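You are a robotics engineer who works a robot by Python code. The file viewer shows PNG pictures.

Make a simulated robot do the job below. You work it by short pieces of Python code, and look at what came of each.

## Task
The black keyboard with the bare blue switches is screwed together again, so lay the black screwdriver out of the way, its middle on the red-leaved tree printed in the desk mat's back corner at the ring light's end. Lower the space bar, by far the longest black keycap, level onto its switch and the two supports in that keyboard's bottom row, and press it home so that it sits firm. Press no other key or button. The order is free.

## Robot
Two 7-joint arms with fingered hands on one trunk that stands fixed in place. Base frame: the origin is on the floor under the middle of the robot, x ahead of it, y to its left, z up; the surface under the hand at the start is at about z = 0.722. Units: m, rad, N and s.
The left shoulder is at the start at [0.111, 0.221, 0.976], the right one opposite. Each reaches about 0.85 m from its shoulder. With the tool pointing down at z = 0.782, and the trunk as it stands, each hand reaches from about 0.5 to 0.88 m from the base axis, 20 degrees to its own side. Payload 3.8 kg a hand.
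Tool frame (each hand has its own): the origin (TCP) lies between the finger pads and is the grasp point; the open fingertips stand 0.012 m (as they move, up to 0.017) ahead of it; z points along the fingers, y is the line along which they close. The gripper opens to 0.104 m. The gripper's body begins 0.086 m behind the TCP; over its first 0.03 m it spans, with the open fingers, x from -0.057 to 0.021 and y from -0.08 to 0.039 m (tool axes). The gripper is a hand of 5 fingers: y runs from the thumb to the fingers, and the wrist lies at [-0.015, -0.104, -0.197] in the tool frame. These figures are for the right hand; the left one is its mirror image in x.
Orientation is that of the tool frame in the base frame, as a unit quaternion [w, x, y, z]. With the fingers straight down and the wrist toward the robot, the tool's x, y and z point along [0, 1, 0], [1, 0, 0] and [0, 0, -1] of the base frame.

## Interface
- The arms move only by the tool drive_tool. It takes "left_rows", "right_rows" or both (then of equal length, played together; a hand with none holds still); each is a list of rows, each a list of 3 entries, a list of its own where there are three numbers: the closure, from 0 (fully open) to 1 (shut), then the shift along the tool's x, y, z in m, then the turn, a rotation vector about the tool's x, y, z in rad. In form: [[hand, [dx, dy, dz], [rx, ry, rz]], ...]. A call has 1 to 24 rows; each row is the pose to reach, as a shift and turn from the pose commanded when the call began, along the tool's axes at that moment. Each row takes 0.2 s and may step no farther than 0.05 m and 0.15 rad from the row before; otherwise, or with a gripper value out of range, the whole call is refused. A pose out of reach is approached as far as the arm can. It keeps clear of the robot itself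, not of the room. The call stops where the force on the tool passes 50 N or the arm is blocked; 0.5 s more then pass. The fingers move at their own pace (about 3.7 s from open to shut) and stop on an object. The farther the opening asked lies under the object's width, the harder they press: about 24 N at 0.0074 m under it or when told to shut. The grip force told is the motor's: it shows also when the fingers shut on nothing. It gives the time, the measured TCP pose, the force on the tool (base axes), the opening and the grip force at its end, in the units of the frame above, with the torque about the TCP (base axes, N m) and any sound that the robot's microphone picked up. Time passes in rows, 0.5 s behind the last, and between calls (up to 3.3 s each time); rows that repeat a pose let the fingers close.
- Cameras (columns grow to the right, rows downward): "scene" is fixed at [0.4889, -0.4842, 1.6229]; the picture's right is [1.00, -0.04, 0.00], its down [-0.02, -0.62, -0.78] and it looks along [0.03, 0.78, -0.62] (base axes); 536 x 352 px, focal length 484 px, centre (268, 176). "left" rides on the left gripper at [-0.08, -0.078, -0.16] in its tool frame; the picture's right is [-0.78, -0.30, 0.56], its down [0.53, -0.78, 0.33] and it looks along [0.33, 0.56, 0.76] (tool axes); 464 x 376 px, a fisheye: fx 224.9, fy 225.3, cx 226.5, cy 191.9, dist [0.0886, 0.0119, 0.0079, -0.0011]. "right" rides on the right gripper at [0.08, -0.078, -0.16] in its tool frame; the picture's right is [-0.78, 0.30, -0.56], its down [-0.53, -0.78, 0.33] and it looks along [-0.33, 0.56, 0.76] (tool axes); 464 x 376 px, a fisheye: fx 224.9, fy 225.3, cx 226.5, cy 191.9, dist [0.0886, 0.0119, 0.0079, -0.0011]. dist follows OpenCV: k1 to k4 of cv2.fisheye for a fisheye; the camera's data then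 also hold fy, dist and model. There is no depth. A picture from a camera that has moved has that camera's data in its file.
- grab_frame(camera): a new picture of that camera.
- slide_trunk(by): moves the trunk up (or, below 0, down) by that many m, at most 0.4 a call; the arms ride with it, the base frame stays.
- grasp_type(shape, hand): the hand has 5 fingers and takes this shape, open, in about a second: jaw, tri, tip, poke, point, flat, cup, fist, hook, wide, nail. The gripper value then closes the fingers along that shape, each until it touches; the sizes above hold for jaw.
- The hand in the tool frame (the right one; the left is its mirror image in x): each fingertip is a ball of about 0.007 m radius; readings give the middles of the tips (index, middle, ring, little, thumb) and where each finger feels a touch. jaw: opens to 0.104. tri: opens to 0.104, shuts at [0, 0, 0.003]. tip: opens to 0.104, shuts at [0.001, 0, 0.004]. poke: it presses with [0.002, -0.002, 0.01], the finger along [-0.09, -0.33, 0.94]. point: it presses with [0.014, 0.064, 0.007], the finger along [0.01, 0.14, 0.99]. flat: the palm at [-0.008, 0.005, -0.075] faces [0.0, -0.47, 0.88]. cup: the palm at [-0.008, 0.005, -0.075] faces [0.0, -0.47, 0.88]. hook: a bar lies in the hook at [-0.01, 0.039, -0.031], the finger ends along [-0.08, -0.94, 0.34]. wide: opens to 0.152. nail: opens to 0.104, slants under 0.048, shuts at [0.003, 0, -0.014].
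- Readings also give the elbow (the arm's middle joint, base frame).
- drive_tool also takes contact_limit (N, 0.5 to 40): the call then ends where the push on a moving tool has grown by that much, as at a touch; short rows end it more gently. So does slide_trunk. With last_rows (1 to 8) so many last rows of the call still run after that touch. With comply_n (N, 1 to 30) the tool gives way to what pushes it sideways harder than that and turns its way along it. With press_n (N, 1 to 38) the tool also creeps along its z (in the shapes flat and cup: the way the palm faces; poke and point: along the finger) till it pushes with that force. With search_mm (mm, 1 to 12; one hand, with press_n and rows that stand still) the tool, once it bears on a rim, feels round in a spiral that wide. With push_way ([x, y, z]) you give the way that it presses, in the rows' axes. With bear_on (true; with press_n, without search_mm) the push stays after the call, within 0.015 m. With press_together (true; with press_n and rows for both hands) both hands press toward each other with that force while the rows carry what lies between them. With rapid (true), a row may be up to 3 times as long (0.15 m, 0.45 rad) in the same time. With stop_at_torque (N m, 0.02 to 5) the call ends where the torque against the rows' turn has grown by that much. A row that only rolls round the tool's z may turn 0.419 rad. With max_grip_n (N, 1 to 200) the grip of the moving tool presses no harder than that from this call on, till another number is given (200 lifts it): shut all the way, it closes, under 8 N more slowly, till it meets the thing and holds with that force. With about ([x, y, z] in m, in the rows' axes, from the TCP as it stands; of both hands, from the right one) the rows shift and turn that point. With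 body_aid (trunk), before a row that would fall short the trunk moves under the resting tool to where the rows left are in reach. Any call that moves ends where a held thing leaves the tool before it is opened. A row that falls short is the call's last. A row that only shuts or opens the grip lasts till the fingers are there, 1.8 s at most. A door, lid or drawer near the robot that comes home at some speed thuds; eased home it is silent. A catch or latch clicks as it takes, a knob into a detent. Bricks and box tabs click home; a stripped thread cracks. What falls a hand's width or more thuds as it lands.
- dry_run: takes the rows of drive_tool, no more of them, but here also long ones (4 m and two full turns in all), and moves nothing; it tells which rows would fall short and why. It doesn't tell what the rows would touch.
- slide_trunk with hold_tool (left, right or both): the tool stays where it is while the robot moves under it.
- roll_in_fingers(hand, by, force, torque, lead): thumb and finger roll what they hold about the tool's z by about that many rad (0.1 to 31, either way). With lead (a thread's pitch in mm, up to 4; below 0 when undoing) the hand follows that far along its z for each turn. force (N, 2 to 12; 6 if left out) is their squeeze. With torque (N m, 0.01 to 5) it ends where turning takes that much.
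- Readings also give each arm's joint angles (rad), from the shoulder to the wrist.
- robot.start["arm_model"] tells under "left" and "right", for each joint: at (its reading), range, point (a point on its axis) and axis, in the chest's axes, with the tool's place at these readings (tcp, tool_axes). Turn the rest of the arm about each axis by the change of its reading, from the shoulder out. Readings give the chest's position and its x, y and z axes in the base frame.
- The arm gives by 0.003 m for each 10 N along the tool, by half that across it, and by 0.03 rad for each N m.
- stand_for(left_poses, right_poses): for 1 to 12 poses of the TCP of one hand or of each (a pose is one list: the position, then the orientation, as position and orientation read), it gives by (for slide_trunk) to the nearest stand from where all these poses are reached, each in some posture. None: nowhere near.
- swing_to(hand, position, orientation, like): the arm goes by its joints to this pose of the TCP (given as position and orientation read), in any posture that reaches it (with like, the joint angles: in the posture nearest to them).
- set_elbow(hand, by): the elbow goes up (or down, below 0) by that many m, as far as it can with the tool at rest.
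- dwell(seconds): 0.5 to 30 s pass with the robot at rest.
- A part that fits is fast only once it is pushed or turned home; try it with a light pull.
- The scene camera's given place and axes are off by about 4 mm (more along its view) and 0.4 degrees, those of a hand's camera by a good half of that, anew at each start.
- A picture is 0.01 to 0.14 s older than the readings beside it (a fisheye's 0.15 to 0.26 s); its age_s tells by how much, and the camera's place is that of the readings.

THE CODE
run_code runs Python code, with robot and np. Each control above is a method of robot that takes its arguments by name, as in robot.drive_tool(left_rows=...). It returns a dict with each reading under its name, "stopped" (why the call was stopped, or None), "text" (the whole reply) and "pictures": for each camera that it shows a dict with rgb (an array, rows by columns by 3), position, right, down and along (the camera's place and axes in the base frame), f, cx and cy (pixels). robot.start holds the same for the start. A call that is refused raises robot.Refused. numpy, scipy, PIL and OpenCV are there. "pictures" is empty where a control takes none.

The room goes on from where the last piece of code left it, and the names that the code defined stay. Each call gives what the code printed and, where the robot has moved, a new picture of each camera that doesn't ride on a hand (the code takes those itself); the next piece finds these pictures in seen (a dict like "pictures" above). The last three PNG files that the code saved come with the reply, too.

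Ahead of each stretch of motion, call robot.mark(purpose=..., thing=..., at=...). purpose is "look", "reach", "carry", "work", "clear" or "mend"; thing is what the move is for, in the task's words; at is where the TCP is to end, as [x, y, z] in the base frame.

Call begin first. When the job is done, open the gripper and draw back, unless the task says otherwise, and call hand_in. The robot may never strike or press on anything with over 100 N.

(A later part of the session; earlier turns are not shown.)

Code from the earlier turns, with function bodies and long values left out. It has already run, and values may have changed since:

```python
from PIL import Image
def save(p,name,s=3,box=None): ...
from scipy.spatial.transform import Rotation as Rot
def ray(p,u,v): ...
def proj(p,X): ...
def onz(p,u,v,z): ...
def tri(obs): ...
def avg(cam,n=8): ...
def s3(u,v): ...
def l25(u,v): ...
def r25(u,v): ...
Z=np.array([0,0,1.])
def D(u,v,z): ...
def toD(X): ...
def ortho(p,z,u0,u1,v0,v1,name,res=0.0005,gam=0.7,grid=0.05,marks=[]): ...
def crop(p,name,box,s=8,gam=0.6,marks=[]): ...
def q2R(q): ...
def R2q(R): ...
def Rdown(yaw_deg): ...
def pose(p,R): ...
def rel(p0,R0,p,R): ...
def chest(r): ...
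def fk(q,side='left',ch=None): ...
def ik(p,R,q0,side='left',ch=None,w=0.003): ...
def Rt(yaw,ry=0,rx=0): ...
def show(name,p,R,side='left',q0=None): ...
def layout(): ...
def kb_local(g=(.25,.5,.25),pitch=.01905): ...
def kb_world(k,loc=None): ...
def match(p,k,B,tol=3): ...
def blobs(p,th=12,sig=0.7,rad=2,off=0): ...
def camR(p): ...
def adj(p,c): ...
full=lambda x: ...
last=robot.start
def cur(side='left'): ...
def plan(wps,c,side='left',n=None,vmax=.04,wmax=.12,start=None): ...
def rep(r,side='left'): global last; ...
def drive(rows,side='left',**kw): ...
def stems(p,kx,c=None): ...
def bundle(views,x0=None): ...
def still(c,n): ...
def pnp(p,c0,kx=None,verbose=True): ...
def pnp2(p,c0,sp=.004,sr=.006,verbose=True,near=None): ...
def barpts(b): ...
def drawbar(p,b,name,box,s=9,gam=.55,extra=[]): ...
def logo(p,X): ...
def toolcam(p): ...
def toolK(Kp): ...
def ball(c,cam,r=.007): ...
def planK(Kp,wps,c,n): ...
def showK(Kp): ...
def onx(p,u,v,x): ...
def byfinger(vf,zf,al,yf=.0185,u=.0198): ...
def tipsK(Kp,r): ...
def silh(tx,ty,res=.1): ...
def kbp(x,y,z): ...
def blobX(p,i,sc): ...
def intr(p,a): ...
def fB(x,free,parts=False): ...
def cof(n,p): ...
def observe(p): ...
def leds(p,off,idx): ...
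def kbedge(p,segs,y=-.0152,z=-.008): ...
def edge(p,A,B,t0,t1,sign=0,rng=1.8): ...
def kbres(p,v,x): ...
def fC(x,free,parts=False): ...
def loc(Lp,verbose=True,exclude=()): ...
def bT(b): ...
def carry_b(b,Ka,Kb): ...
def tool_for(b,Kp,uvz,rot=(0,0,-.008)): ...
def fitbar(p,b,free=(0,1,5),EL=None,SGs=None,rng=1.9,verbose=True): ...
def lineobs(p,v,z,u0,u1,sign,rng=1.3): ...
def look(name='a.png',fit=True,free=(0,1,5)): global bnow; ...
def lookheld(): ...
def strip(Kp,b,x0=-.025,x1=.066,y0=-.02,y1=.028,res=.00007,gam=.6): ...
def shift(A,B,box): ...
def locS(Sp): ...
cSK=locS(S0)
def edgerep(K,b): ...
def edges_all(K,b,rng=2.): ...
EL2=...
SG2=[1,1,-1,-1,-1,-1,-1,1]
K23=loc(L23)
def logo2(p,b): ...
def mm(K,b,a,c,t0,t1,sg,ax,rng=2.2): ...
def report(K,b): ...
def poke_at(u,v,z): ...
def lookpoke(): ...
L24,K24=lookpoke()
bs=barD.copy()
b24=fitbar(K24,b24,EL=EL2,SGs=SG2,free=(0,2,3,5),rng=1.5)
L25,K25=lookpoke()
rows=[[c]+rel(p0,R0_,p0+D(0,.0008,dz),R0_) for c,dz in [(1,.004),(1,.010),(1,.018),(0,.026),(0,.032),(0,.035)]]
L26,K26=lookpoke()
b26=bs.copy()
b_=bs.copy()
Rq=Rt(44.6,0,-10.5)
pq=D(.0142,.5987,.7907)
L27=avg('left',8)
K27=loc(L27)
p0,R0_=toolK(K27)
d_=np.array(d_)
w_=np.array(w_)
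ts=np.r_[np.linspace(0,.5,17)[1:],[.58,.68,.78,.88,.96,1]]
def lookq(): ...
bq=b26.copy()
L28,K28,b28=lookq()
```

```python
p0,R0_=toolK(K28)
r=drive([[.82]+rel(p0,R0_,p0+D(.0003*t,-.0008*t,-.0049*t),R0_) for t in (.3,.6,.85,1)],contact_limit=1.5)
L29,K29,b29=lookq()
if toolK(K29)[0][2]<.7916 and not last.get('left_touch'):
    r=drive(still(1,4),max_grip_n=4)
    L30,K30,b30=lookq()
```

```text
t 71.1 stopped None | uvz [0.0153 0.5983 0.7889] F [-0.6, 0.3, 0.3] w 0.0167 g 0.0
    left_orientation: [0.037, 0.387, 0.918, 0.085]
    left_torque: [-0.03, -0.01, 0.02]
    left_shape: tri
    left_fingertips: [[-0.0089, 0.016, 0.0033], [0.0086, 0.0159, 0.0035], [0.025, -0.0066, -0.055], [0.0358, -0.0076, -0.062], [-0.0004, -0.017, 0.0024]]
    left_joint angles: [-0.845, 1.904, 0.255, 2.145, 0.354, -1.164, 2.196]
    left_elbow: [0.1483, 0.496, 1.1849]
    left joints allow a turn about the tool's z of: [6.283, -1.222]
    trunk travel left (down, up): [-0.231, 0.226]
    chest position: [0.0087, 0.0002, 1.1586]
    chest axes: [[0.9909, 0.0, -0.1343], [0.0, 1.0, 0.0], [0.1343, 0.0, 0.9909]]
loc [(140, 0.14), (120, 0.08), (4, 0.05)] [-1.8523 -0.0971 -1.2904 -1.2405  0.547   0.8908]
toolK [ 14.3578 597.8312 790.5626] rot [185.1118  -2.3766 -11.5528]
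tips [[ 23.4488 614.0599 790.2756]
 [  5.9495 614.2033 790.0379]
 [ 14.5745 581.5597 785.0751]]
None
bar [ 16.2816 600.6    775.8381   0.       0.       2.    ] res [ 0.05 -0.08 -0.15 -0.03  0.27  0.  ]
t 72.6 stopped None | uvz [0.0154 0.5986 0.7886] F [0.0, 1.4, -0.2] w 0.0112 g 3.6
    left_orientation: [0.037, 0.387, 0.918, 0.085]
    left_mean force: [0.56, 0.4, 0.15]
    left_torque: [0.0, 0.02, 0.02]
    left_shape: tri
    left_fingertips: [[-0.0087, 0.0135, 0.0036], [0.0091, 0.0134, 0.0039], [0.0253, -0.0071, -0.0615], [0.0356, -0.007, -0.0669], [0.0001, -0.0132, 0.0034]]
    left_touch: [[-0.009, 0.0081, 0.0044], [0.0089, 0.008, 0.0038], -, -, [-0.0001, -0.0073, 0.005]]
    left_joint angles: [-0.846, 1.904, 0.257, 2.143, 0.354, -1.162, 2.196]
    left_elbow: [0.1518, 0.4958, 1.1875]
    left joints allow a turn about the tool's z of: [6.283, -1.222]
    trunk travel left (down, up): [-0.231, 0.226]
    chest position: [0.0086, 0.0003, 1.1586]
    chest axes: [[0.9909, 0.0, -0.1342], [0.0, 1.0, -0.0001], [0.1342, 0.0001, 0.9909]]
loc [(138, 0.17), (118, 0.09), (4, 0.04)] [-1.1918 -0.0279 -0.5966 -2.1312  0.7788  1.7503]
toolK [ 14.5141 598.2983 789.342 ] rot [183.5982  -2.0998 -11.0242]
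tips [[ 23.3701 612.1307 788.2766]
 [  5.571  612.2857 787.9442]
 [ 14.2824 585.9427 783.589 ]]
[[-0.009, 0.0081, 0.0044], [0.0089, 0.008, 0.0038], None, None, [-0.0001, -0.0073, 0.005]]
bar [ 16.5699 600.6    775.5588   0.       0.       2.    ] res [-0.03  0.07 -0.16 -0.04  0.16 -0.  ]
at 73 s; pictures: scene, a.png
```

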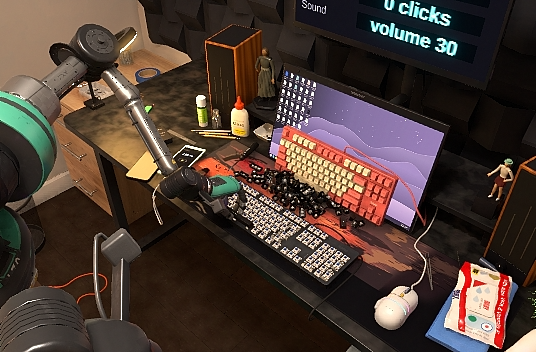

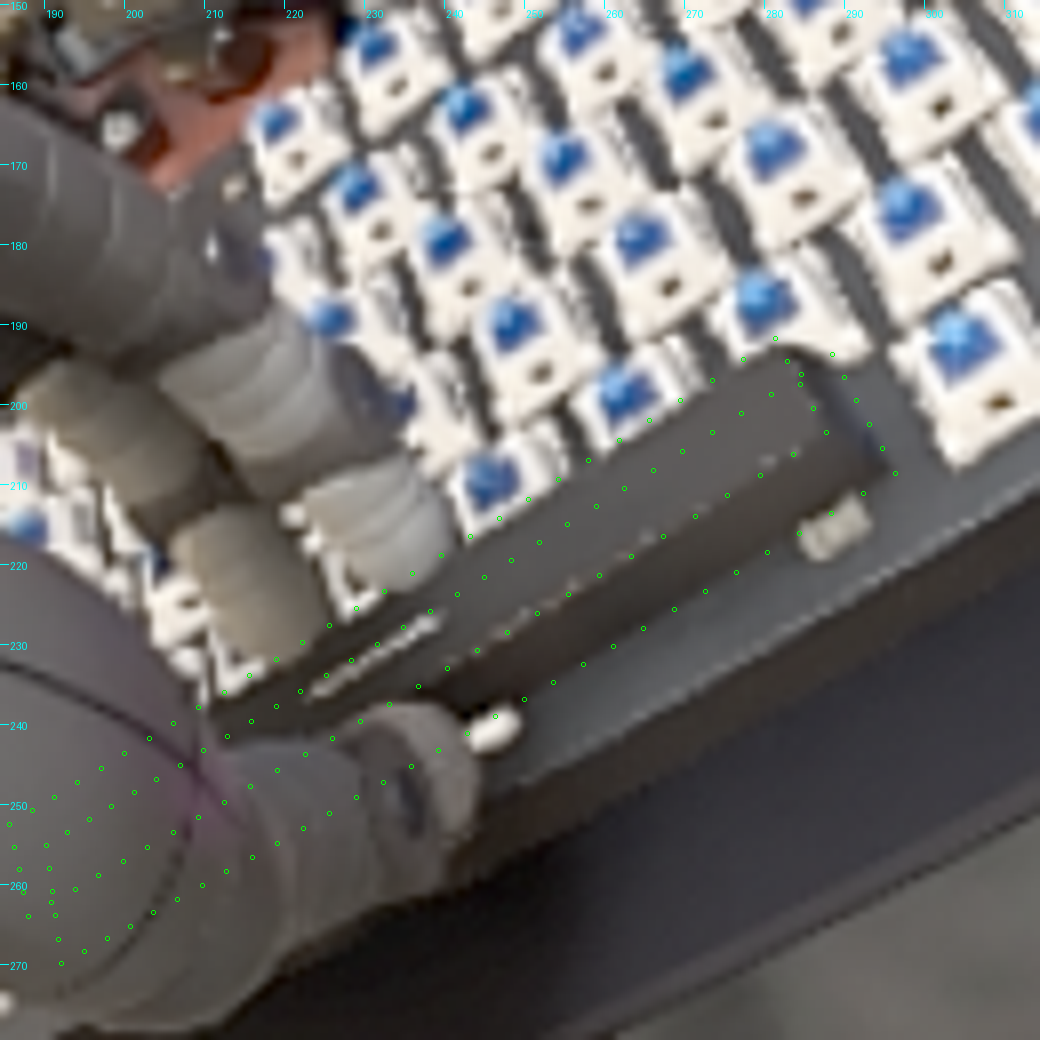

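```python
p0,R0_=toolK(K30)
robot.mark(purpose='work',thing='space bar',at=(cur()[0]+D(0,0,.003)).tolist())
r=drive([[1]+rel(p0,R0_,p0+D(0,0,dz),R0_) for dz in (.0006,.0012,.0018,.0024,.003,.0036,.0042,.0042,.0042)],contact_limit=1.5)
L31,K31,b31=lookq()
```

```text
t 74.8 stopped stopped in row 8 (left hand): the force on the tool changed by as much as was asked; the commanded pose now lies on the row's line, as far along as the tool got | uvz [0.0153 0.5981 0.7902] F [-1.1, -1.0, 1.6] w 0.0109 g 4.1
    left_orientation: [0.037, 0.387, 0.918, 0.085]
    left_torque: [-0.04, 0.03, 0.02]
    left_shape: tri
    left_fingertips: [[-0.0078, 0.0098, 0.0038], [0.0092, 0.0105, 0.0026], [0.0244, -0.0059, -0.0622], [0.0351, -0.0064, -0.0673], [-0.0001, -0.0085, 0.0024]]
    left_touch: [-, -, -, -, [-0.0004, -0.0063, 0.0072]]
    left_joint angles: [-0.831, 1.894, 0.25, 2.152, 0.358, -1.168, 2.183]
    left_elbow: [0.1479, 0.4979, 1.1868]
    left joints allow a turn about the tool's z of: [6.283, -1.222]
    trunk travel left (down, up): [-0.231, 0.226]
    chest position: [0.0084, 0.0, 1.1586]
    chest axes: [[0.991, 0.0, -0.134], [0.0, 1.0, 0.0002], [0.134, -0.0002, 0.991]]
    heard: click
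    stopped in row 8 (left hand): the force on the tool changed by as much as was asked; the commanded pose now lies on the row's line, as far along as the tool got
loc [(140, 0.14), (118, 0.1), (4, 0.09)] [-0.121  -1.1609 -0.5963 -3.7551 -0.1776  0.915 ]
toolK [ 14.4663 597.3347 792.5071] rot [184.2349  -2.0522 -11.0467]
tips [[ 22.3833 607.5772 790.5748]
 [  5.3882 608.2355 791.8653]
 [ 14.4819 589.4176 788.5906]]
[None, None, None, None, [-0.0004, -0.0063, 0.0072]]
bar [ 16.2436 600.6    771.8202   0.       0.       2.    ] res [-0.    0.07 -0.23 -0.08  0.22 -0.  ]
at 82 s; pictures: scene, a.png
```

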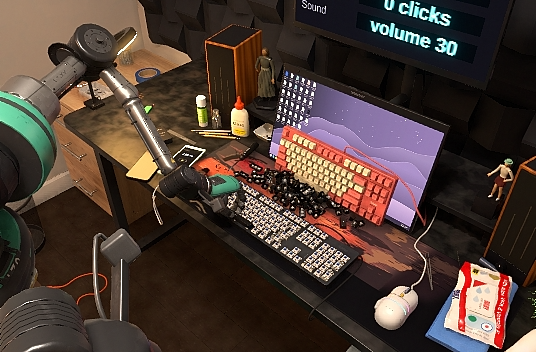

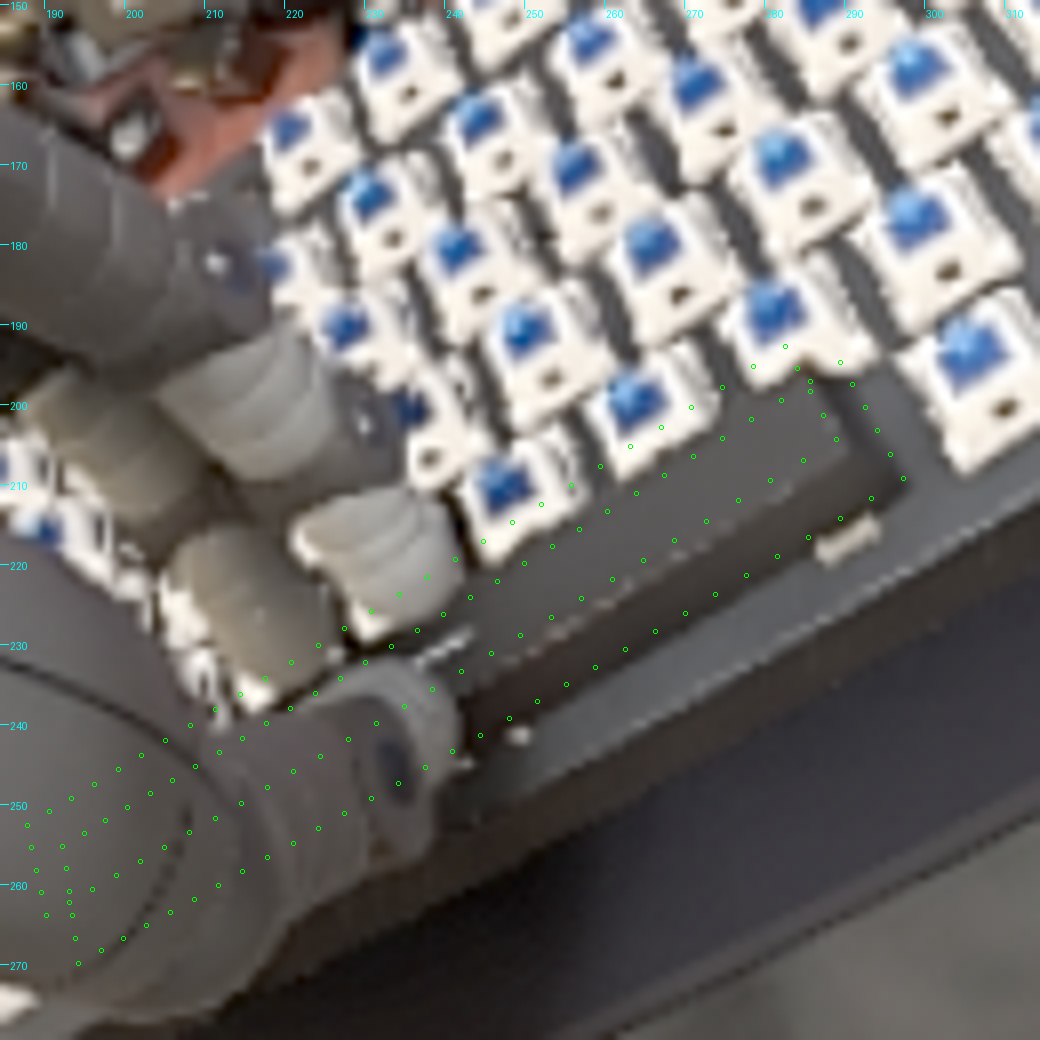

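```python
p0,R0_=toolK(K31)
pe=D(.0,.60,.93)
rows=[[c]+rel(p0,R0_,p0+D(0,0,dz),R0_) for c,dz in [(.84,.003),(.84,.009),(.84,.017)]]
for t in np.linspace(0,1,13)[1:]:
    s_=np.sin(t*np.pi/2); rows.append([0.]+rel(p0,R0_,(p0+D(0,0,.017))*(1-s_)+pe*s_,R0_@Rot.from_rotvec([.18*s_,0,0]).as_matrix()))
t=robot.dry_run(left_rows=rows)['text'];print(t)
if t.startswith('every'):
    robot.mark(purpose='clear',thing='space bar',at=pe.tolist())
    r=drive(rows,max_grip_n=200)
    L32=avg('left',16);K32=loc(L32);showK(K32)
    report(K32,b26);print(logo2(K32,b26))
    crop(L32,'a.png',(0,0,464,376),2.5,gam=.75)
    S32=avg('scene',12);save(S32,'b.png',3)
    Image.fromarray(np.concatenate([strip(K,b26,x0=-.075,x1=.075,y0=-.03,y1=.015,res=.00012) for K in (K26,K32,adj(S32,cSK))],0)).save('c.png')
```

```text
every row is in reach
left fingertips at the last pose, as now bent (base frame): [[0.438, 0.426, 0.925], [0.426, 0.438, 0.925], [0.403, 0.438, 0.99], [0.395, 0.446, 0.996], [0.419, 0.419, 0.926]]
t 87.5 stopped None | uvz [0.0006 0.6001 0.9284] F [0.1, 0.3, 0.5] w 0.0994 g 0.1
    left_orientation: [0.004, 0.389, 0.921, 0.003]
    left_torque: [0.02, -0.01, -0.02]
    left_shape: tri
    left_fingertips: [[-0.0091, 0.0574, 0.0022], [0.0084, 0.0587, 0.004], [0.0252, -0.0071, -0.0552], [0.036, -0.0074, -0.0621], [-0.0006, -0.0597, 0.0012]]
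    left_joint angles: [-0.349, 1.319, 0.485, 2.25, 0.759, -1.52, 1.295]
    left_elbow: [0.0448, 0.5065, 1.0875]
    left joints allow a turn about the tool's z of: [4.014, -2.094]
    trunk travel left (down, up): [-0.231, 0.226]
    chest position: [0.0087, 0.0002, 1.1582]
    chest axes: [[0.9909, 0.0, -0.1347], [0.0, 1.0, 0.0], [0.1347, 0.0, 0.9909]]
loc [(160, 0.1), (5, 0.11)] [-1.1468  0.2745  1.6486 -4.7263  4.2944  0.3436]
toolK [ -0.9853 601.5873 927.9111] rot [  2.9993  -5.4318 -14.8061]
tF [-1.24, -0.54, -0.39, 0.21, 0.07, 0.17]
bF [3.67, 3.63, 3.59, -0.17, 0.1]
tB [0.38, 0.15, 0.0, 0.07, 0.46, 0.59]
tL -4.59 tR 0.2 bR 0.17
[ 0.7319  0.1054 -8.2     9.8   ]
at 88 s; pictures: scene, a.png, b.png, c.png
```

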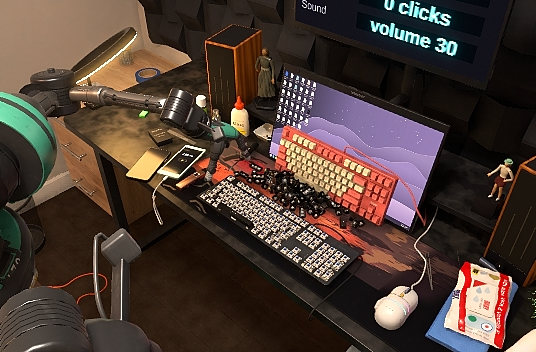

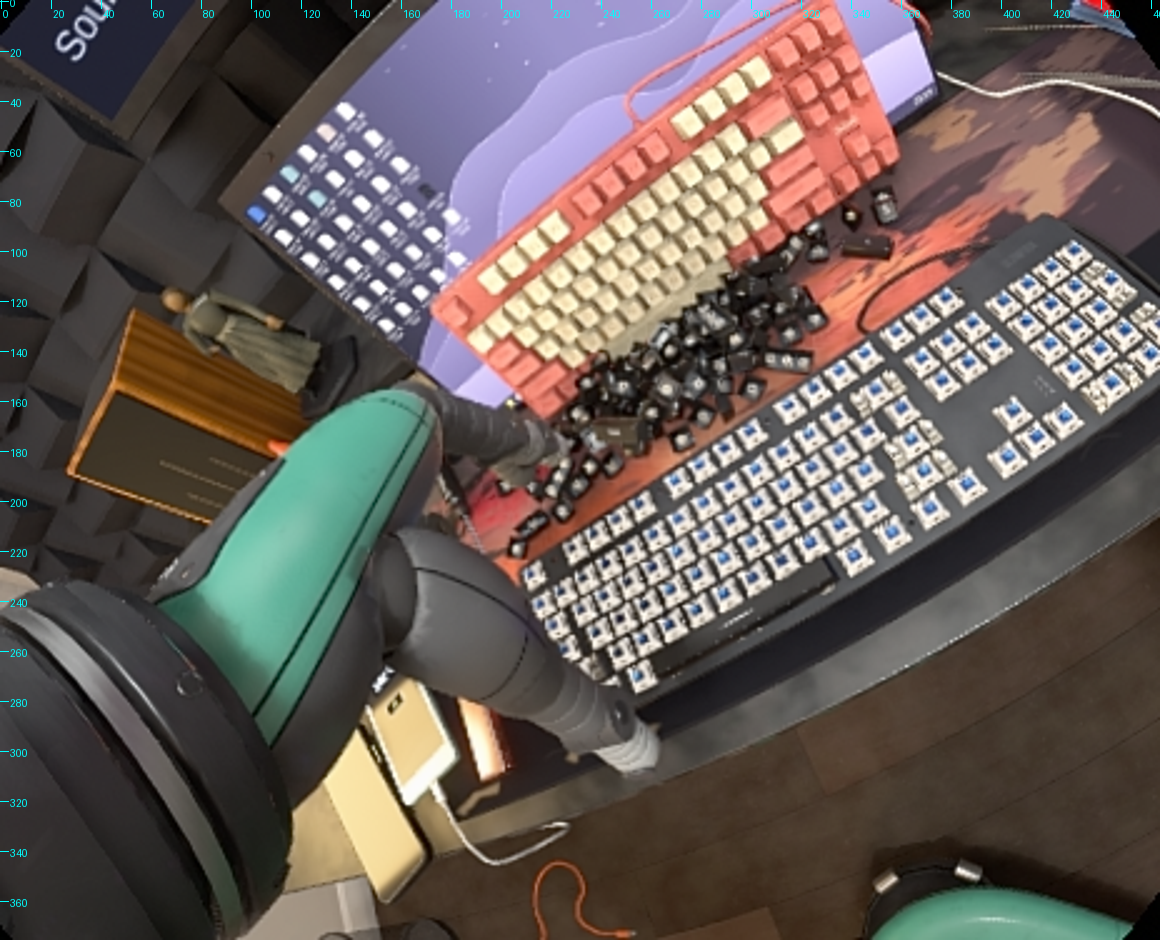

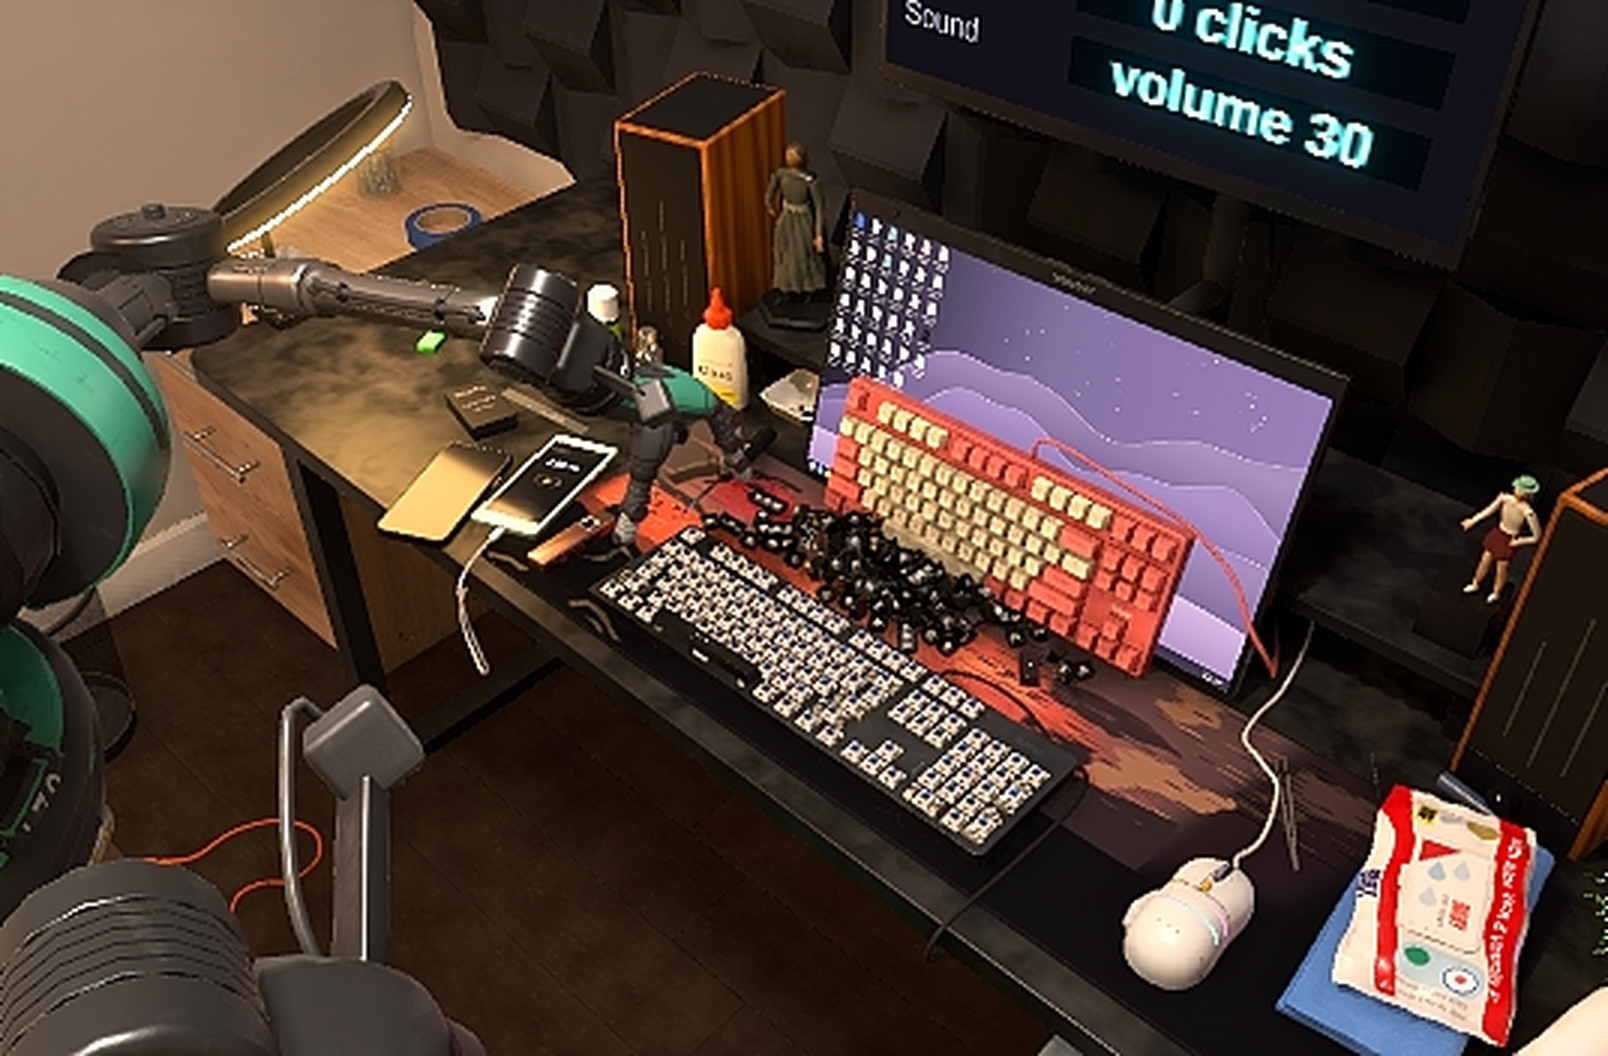

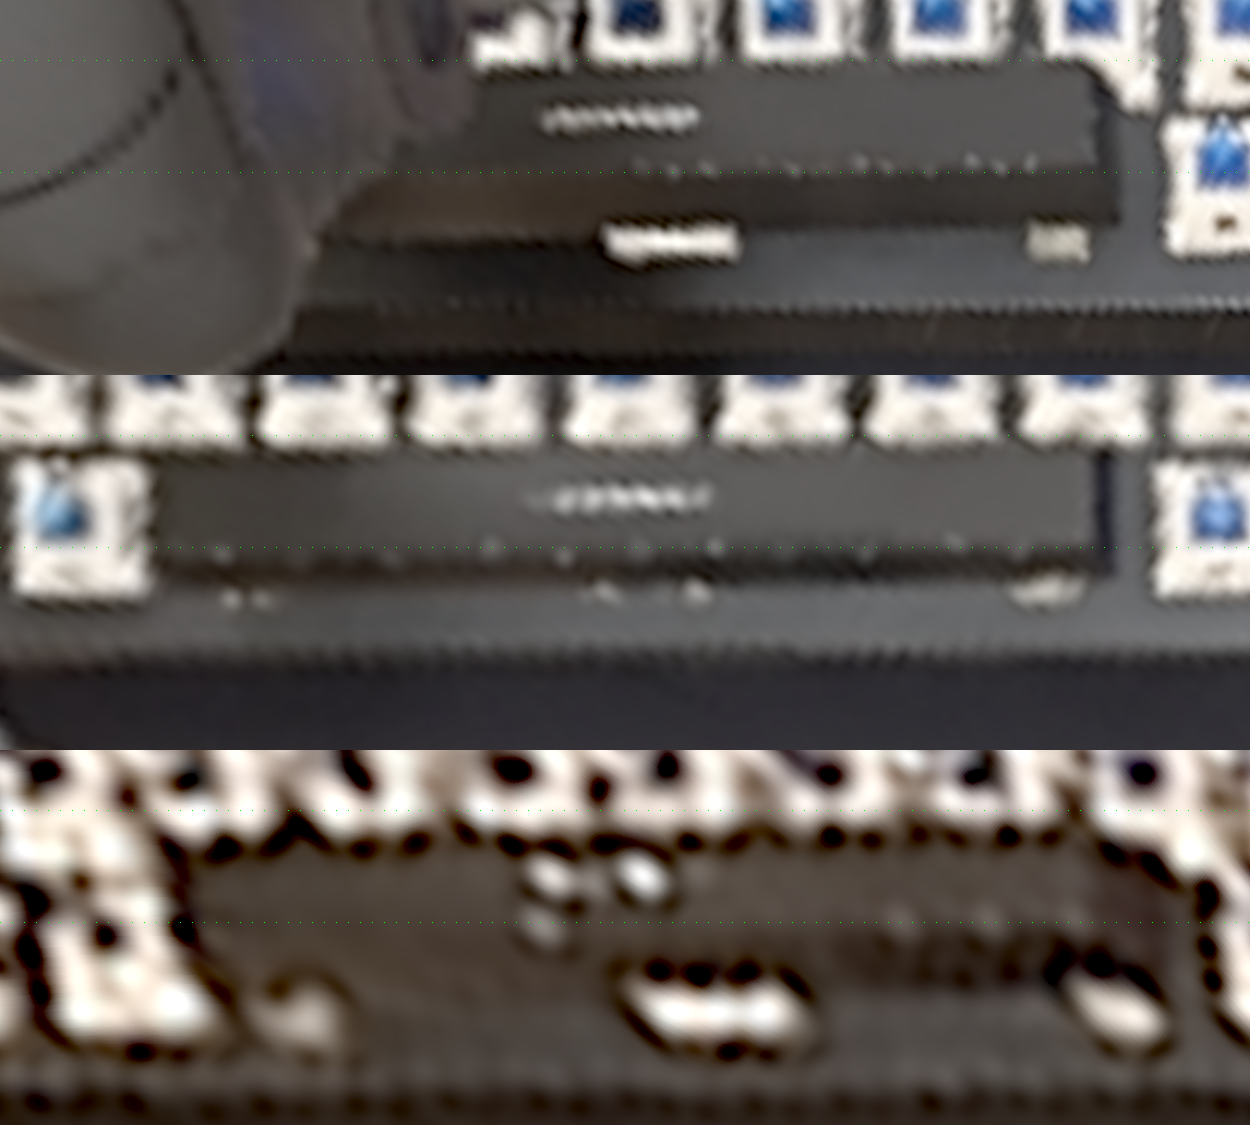

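Request:
hand_in()

```text
Handed in.
```

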